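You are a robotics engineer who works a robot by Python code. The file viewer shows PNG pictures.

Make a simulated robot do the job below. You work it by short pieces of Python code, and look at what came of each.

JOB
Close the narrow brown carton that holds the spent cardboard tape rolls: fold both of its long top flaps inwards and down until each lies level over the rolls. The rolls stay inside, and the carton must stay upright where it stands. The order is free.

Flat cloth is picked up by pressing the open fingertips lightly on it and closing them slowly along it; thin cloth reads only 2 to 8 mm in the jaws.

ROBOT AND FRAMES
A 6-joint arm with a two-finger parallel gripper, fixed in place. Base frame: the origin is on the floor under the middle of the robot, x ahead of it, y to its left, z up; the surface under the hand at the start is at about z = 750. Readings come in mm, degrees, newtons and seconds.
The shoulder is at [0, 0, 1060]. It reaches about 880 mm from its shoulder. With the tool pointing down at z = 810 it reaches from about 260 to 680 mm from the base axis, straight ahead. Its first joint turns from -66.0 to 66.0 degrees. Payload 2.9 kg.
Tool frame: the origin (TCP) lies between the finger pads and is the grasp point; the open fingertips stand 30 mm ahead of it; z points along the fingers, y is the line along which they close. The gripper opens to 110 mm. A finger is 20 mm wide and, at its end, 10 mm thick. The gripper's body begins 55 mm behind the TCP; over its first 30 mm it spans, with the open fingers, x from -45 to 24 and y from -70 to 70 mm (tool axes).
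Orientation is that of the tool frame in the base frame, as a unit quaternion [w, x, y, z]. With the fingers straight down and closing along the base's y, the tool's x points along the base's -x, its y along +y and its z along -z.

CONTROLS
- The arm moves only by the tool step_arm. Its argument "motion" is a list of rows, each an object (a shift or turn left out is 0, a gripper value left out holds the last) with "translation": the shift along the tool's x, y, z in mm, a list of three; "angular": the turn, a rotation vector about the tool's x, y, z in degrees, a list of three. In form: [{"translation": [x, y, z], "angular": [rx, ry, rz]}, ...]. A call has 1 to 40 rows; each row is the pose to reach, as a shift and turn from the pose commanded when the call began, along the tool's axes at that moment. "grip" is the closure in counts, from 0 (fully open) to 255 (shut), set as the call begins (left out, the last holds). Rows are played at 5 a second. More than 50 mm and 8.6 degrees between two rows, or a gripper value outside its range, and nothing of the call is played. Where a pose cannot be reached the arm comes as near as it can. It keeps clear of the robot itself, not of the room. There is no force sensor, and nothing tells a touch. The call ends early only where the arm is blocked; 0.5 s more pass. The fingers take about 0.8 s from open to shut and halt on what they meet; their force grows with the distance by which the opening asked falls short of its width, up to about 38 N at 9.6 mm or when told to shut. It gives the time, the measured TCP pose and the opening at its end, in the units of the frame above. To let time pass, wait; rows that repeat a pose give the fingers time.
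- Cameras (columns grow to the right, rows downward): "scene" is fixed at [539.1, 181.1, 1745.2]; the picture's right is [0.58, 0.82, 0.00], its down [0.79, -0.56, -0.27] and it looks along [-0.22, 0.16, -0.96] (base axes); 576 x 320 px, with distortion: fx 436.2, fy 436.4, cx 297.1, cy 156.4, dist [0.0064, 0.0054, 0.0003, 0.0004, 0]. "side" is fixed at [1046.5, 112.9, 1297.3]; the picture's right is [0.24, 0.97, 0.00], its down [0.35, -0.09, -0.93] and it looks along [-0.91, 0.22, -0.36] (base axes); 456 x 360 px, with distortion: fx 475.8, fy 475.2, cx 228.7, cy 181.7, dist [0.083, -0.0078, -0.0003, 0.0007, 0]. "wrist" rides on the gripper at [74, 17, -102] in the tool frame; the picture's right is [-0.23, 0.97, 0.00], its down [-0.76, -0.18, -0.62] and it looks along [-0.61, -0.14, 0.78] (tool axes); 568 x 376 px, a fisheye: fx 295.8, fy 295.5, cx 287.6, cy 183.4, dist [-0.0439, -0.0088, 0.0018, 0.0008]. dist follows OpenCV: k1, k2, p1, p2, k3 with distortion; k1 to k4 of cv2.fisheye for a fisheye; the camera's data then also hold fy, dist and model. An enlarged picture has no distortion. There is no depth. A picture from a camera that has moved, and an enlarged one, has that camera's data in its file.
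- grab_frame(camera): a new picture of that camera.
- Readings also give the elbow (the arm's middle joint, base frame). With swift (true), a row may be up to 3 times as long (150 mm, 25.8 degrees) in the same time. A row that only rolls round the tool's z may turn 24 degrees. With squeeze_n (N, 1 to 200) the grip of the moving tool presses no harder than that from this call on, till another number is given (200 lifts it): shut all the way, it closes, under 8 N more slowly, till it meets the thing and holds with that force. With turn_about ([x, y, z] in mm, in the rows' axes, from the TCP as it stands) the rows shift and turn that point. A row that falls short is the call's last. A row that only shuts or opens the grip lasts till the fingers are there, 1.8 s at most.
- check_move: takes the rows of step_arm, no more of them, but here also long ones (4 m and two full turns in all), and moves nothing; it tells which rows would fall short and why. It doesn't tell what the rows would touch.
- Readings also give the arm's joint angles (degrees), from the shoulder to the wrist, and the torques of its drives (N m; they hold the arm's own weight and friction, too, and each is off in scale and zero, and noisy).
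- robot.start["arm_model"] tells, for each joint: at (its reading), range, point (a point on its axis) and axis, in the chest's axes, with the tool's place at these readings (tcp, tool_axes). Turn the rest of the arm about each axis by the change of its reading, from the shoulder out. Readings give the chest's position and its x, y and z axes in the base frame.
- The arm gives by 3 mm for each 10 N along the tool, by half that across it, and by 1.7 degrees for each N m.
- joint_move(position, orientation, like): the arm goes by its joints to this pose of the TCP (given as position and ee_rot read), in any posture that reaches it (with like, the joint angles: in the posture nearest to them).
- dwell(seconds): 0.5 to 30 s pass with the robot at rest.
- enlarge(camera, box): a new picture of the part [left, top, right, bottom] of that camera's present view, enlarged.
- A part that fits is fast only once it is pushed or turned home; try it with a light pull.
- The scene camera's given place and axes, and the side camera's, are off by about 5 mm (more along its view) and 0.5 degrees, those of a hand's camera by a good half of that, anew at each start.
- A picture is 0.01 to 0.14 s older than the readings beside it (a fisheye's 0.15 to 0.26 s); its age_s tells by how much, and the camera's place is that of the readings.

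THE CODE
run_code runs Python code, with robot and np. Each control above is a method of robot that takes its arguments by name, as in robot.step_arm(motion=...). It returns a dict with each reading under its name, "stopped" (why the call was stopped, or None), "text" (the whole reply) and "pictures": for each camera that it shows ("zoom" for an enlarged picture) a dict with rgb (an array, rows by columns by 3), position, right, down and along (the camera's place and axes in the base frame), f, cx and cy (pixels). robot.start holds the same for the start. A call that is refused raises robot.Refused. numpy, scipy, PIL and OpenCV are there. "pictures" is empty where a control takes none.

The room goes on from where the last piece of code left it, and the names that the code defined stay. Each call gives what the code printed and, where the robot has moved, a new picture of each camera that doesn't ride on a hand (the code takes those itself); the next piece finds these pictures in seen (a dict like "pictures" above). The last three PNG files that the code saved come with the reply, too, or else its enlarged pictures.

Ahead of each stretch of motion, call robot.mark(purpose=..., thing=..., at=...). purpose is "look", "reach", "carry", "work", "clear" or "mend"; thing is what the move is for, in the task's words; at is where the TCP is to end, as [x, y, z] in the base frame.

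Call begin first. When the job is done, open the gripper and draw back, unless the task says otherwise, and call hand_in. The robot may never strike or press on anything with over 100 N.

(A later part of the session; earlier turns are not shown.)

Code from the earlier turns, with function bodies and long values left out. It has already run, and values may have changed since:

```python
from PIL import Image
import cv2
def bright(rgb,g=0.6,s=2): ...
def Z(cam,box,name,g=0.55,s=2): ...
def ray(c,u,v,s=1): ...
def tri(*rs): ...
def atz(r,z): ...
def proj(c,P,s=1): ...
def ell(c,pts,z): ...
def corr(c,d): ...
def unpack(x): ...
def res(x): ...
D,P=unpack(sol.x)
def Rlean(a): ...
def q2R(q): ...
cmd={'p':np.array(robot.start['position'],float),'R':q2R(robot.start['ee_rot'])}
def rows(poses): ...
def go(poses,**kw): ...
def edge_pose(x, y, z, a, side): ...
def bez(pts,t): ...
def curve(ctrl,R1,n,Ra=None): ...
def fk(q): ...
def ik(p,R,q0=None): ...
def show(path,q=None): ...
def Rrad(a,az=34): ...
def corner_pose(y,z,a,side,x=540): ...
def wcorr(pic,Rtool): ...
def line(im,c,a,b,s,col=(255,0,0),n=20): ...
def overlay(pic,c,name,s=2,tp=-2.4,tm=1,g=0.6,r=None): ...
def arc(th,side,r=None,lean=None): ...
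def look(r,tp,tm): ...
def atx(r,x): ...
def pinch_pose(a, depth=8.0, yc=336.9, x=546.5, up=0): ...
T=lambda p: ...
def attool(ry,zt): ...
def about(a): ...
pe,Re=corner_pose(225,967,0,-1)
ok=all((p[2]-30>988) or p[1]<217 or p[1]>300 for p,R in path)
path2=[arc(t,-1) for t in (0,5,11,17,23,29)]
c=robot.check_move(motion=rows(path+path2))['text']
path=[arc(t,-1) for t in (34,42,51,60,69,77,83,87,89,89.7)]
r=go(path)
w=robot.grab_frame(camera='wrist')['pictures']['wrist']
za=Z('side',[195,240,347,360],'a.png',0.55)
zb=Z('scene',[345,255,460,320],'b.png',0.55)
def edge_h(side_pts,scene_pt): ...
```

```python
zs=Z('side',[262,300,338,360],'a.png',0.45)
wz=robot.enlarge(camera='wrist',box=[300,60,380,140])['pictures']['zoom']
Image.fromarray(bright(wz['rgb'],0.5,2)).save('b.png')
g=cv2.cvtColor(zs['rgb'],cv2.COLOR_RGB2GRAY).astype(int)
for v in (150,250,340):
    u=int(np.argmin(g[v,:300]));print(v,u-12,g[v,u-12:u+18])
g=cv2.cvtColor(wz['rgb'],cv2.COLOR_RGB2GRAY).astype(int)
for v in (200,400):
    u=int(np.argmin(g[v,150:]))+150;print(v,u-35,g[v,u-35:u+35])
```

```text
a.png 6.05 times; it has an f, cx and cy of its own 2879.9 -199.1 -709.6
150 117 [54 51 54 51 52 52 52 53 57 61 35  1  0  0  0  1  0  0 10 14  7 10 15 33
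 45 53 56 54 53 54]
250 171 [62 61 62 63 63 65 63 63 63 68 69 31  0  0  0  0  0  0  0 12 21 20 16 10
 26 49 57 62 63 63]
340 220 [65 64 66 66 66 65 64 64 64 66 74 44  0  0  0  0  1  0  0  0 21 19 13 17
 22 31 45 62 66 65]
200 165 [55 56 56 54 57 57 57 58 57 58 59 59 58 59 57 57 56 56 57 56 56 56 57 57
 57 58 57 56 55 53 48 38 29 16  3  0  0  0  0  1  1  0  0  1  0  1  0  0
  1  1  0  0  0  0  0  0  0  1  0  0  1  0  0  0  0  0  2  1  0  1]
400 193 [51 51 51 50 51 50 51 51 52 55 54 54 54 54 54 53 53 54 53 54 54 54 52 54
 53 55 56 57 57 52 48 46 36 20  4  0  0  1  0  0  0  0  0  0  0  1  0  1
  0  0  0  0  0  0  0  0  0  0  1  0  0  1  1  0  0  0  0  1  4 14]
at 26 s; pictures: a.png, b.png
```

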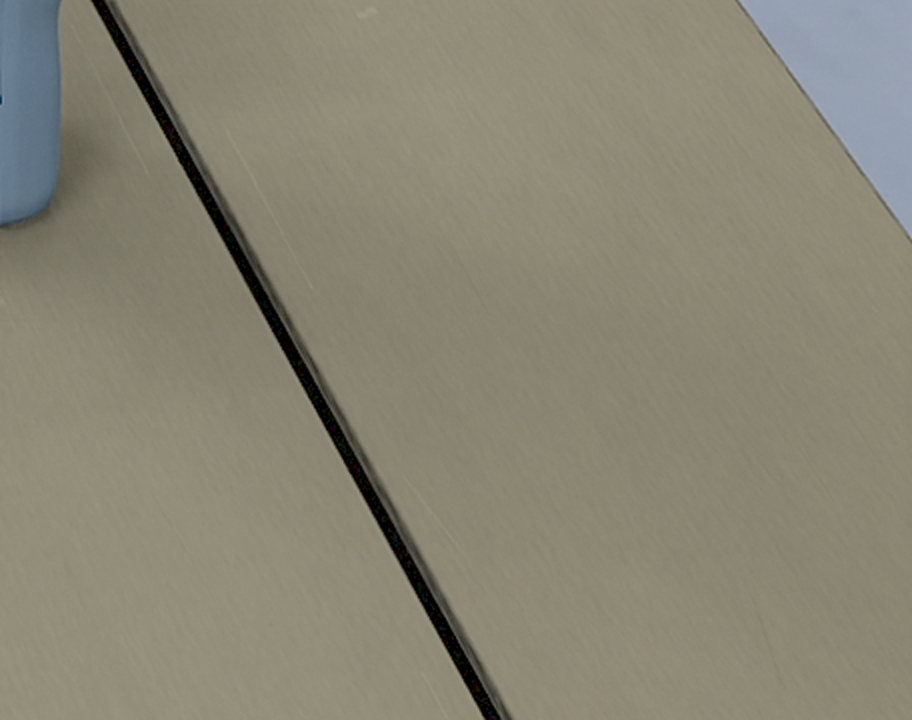

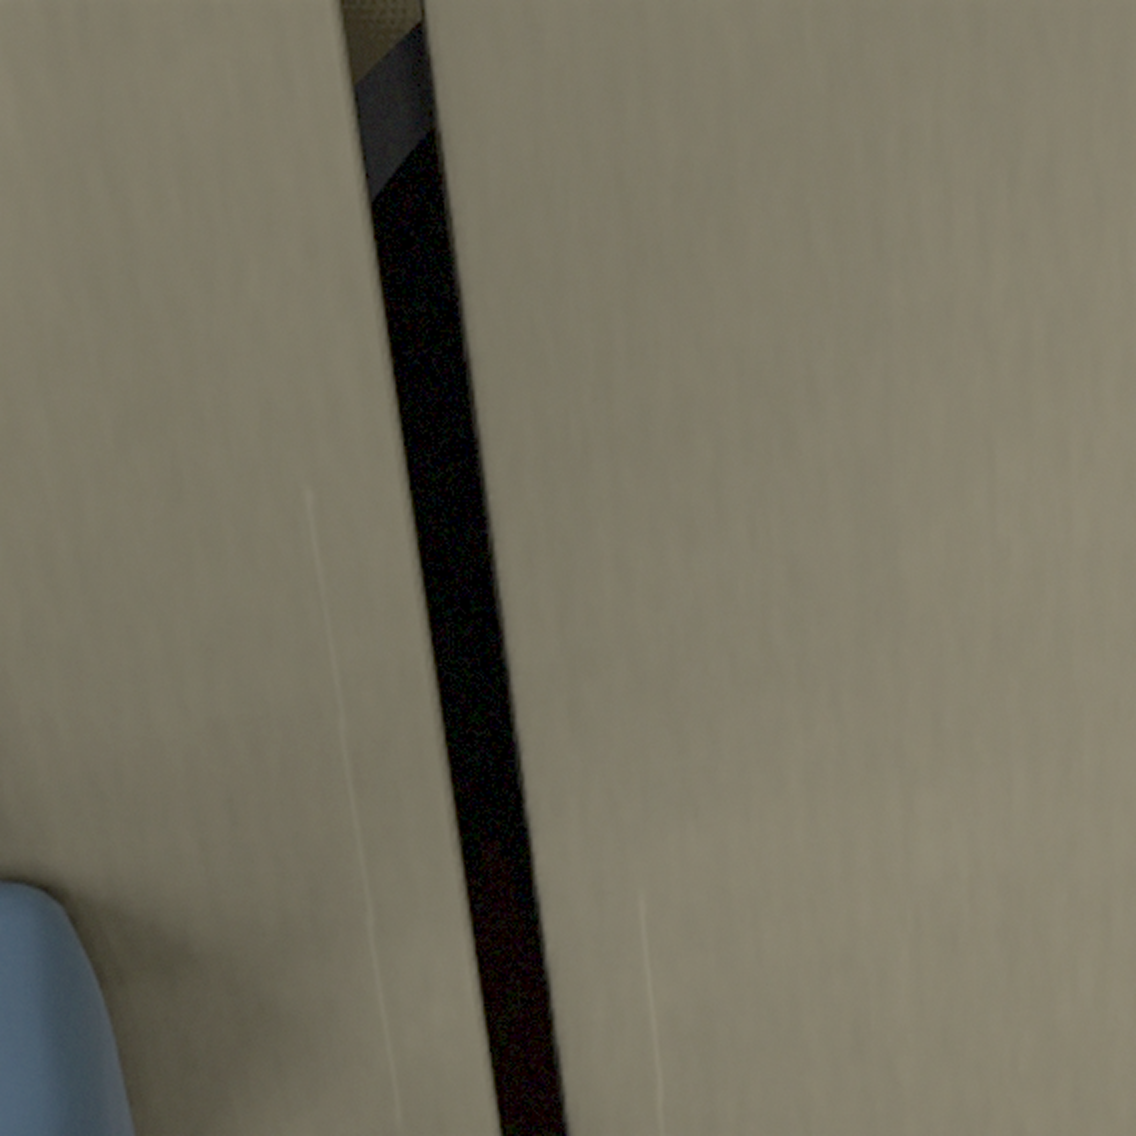

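```python
cs=corr(zs,D['sd']);cz=wcorr(wz,q2R(r['ee_rot']))
def eh(sp,wp):
    o,d1=ray(cs,*sp[0]);_,d2=ray(cs,*sp[1]);n=np.cross(d1,d2)
    o2,d=ray(cz,*wp); return (o2+d*((o-o2)@n)/(d@n)).round(1)
eR=eh([(127.2,150),(231.1,340)],(225.3,400));eL=eh([(139.8,150),(245.0,340)],(265.0,400))
print(eR,eL)
if abs(eR[2]-eL[2])<3:
    p0=cmd['p'].copy();Rc=cmd['R'].copy()
    pend=np.array([400,290,1150.])
    path=[(p0+[0,0,7],Rc)]+curve([p0+[0,0,16],p0+[0,0,130],[470,285,1140],pend],Rc,11)
    c=robot.check_move(motion=rows(path))['text'];print(c,np.round([np.linalg.norm(b[0]-a[0]) for a,b in zip(path,path[1:])]))
    if 'every row' in c:
        robot.mark(purpose='clear',thing='the closed carton',at=[float(v) for v in pend])
        r=go(path,grip=0)
        za=Z('side',[195,215,380,360],'a.png',0.55)
        zb=Z('scene',[260,135,460,320],'b.png',0.55)
        w=robot.grab_frame(camera='wrist')['pictures']['wrist']
        Image.fromarray(bright(w['rgb'],0.55,2)).save('c.png')
```

```text
[539.7 299.8 912.7] [541.  302.9 911.5]
every row is in reach [17. 21. 30. 35. 36. 36. 33. 28. 22. 14.  5.]
clock: 28.6
position: [400.2, 290.2, 1151.7]
ee_rot: [0.0, 0.001, 1.0, 0.002]
gripper_width: 109.9
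joint angles: [-35.7, 24.9, 0.0, 75.5, -0.9, 79.4, 36.7]
joint torques: [0.27, -14.06, -0.19, -6.17, 0.06, -0.05, 0.04]
elbow: [148.0, 103.9, 1381.3]
joints allow a turn about the tool's z of: [130.0, -210.0]
chest position: [0.4, 0.8, 1060.9]
chest axes: [[1.0, 0.0, 0.0], [0.0, 1.0, 0.0], [0.0, 0.0, 1.0]]
cmd [ 400.  290. 1150.] err [0.2 0.2 1.7] [ 0.23  0.   -0.11]
a.png 2.48 times; it has an f, cx and cy of its own 1181.4 83.6 -80.5
b.png 1.73 times; it has an f, cx and cy of its own 755.8 179.1 36.9
at 29 s; pictures: scene, side, a.png, b.png, c.png
```

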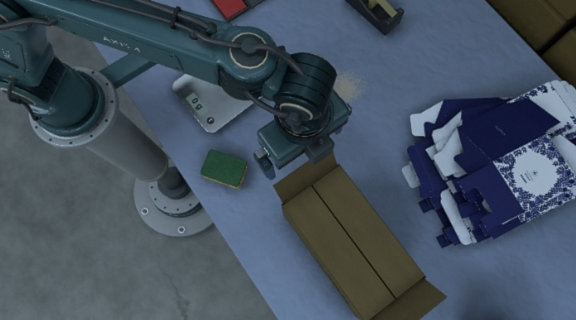

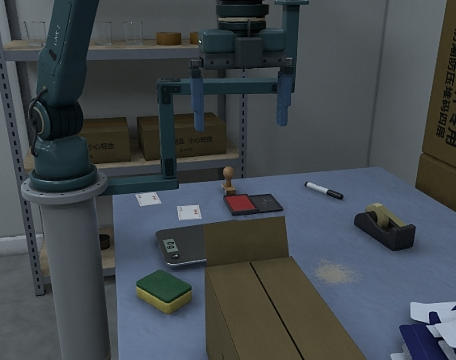

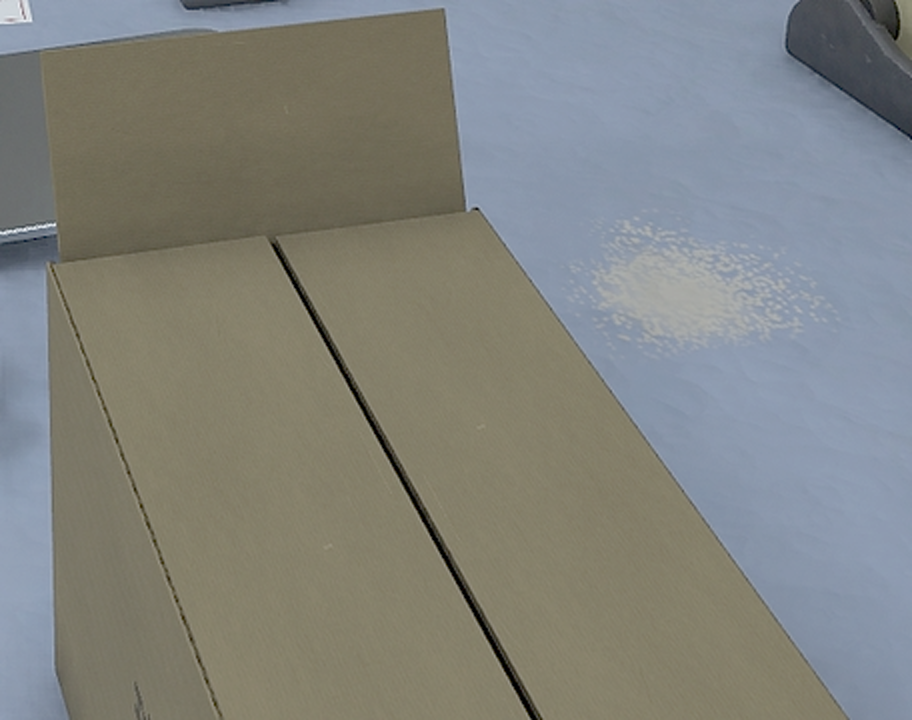

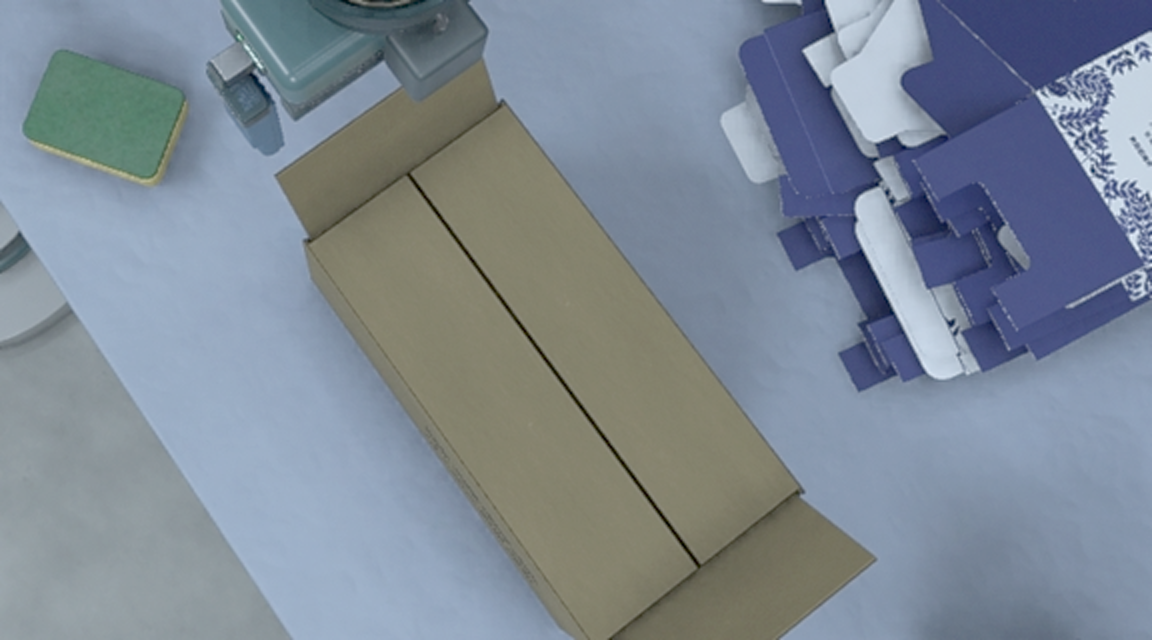

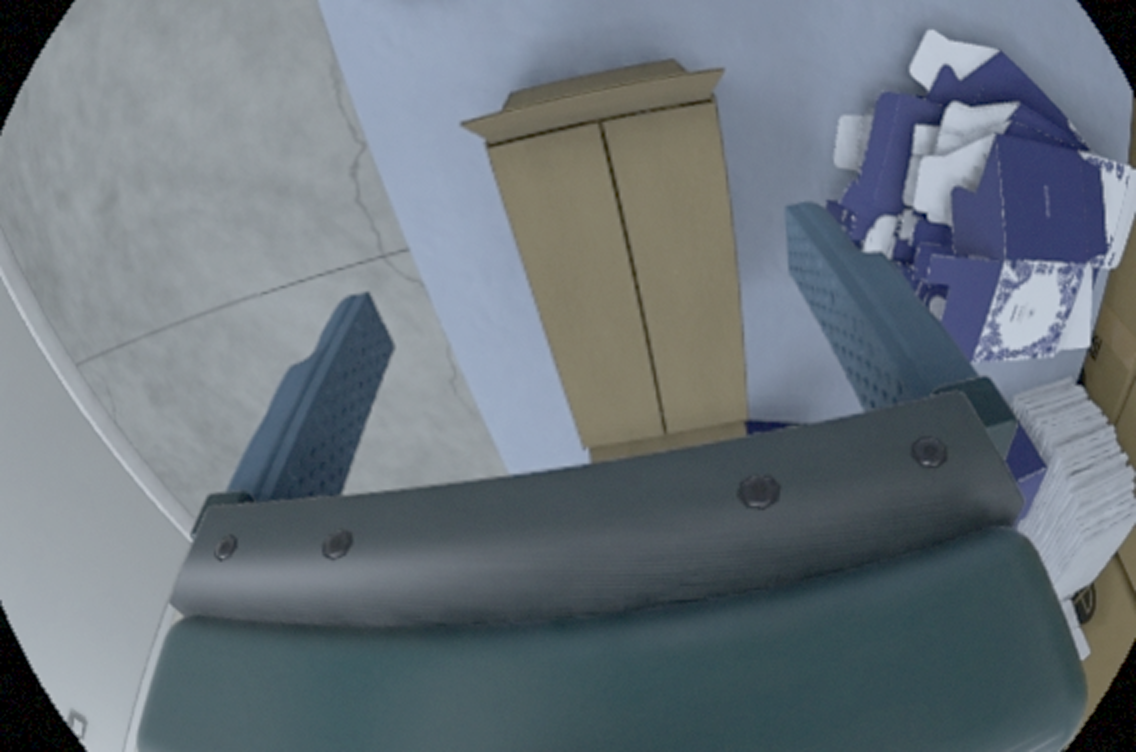

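```python
cs=corr(za,D['sd'])
pts=[atx(ray(cs,*p,2),419.2) for p in [(54,264),(269,236),(277,237),(477,211)]]
print(pts)
print('right',np.degrees(np.arctan2(pts[1][2]-pts[0][2],pts[1][1]-pts[0][1])),'left',np.degrees(np.arctan2(pts[2][2]-pts[3][2],pts[3][1]-pts[2][1])))
```

```text
[array([419.2, 232.4, 911.4]), array([419.2, 300.8, 911.7]), array([419.2, 303.4, 911. ]), array([419.2, 369.6, 911.3])]
right 0.2512956672090072 left -0.25964677023968197
at 29 s; pictures: none, as the robot has not moved
```

Request:
hand_in()

```text
Handed in.
```

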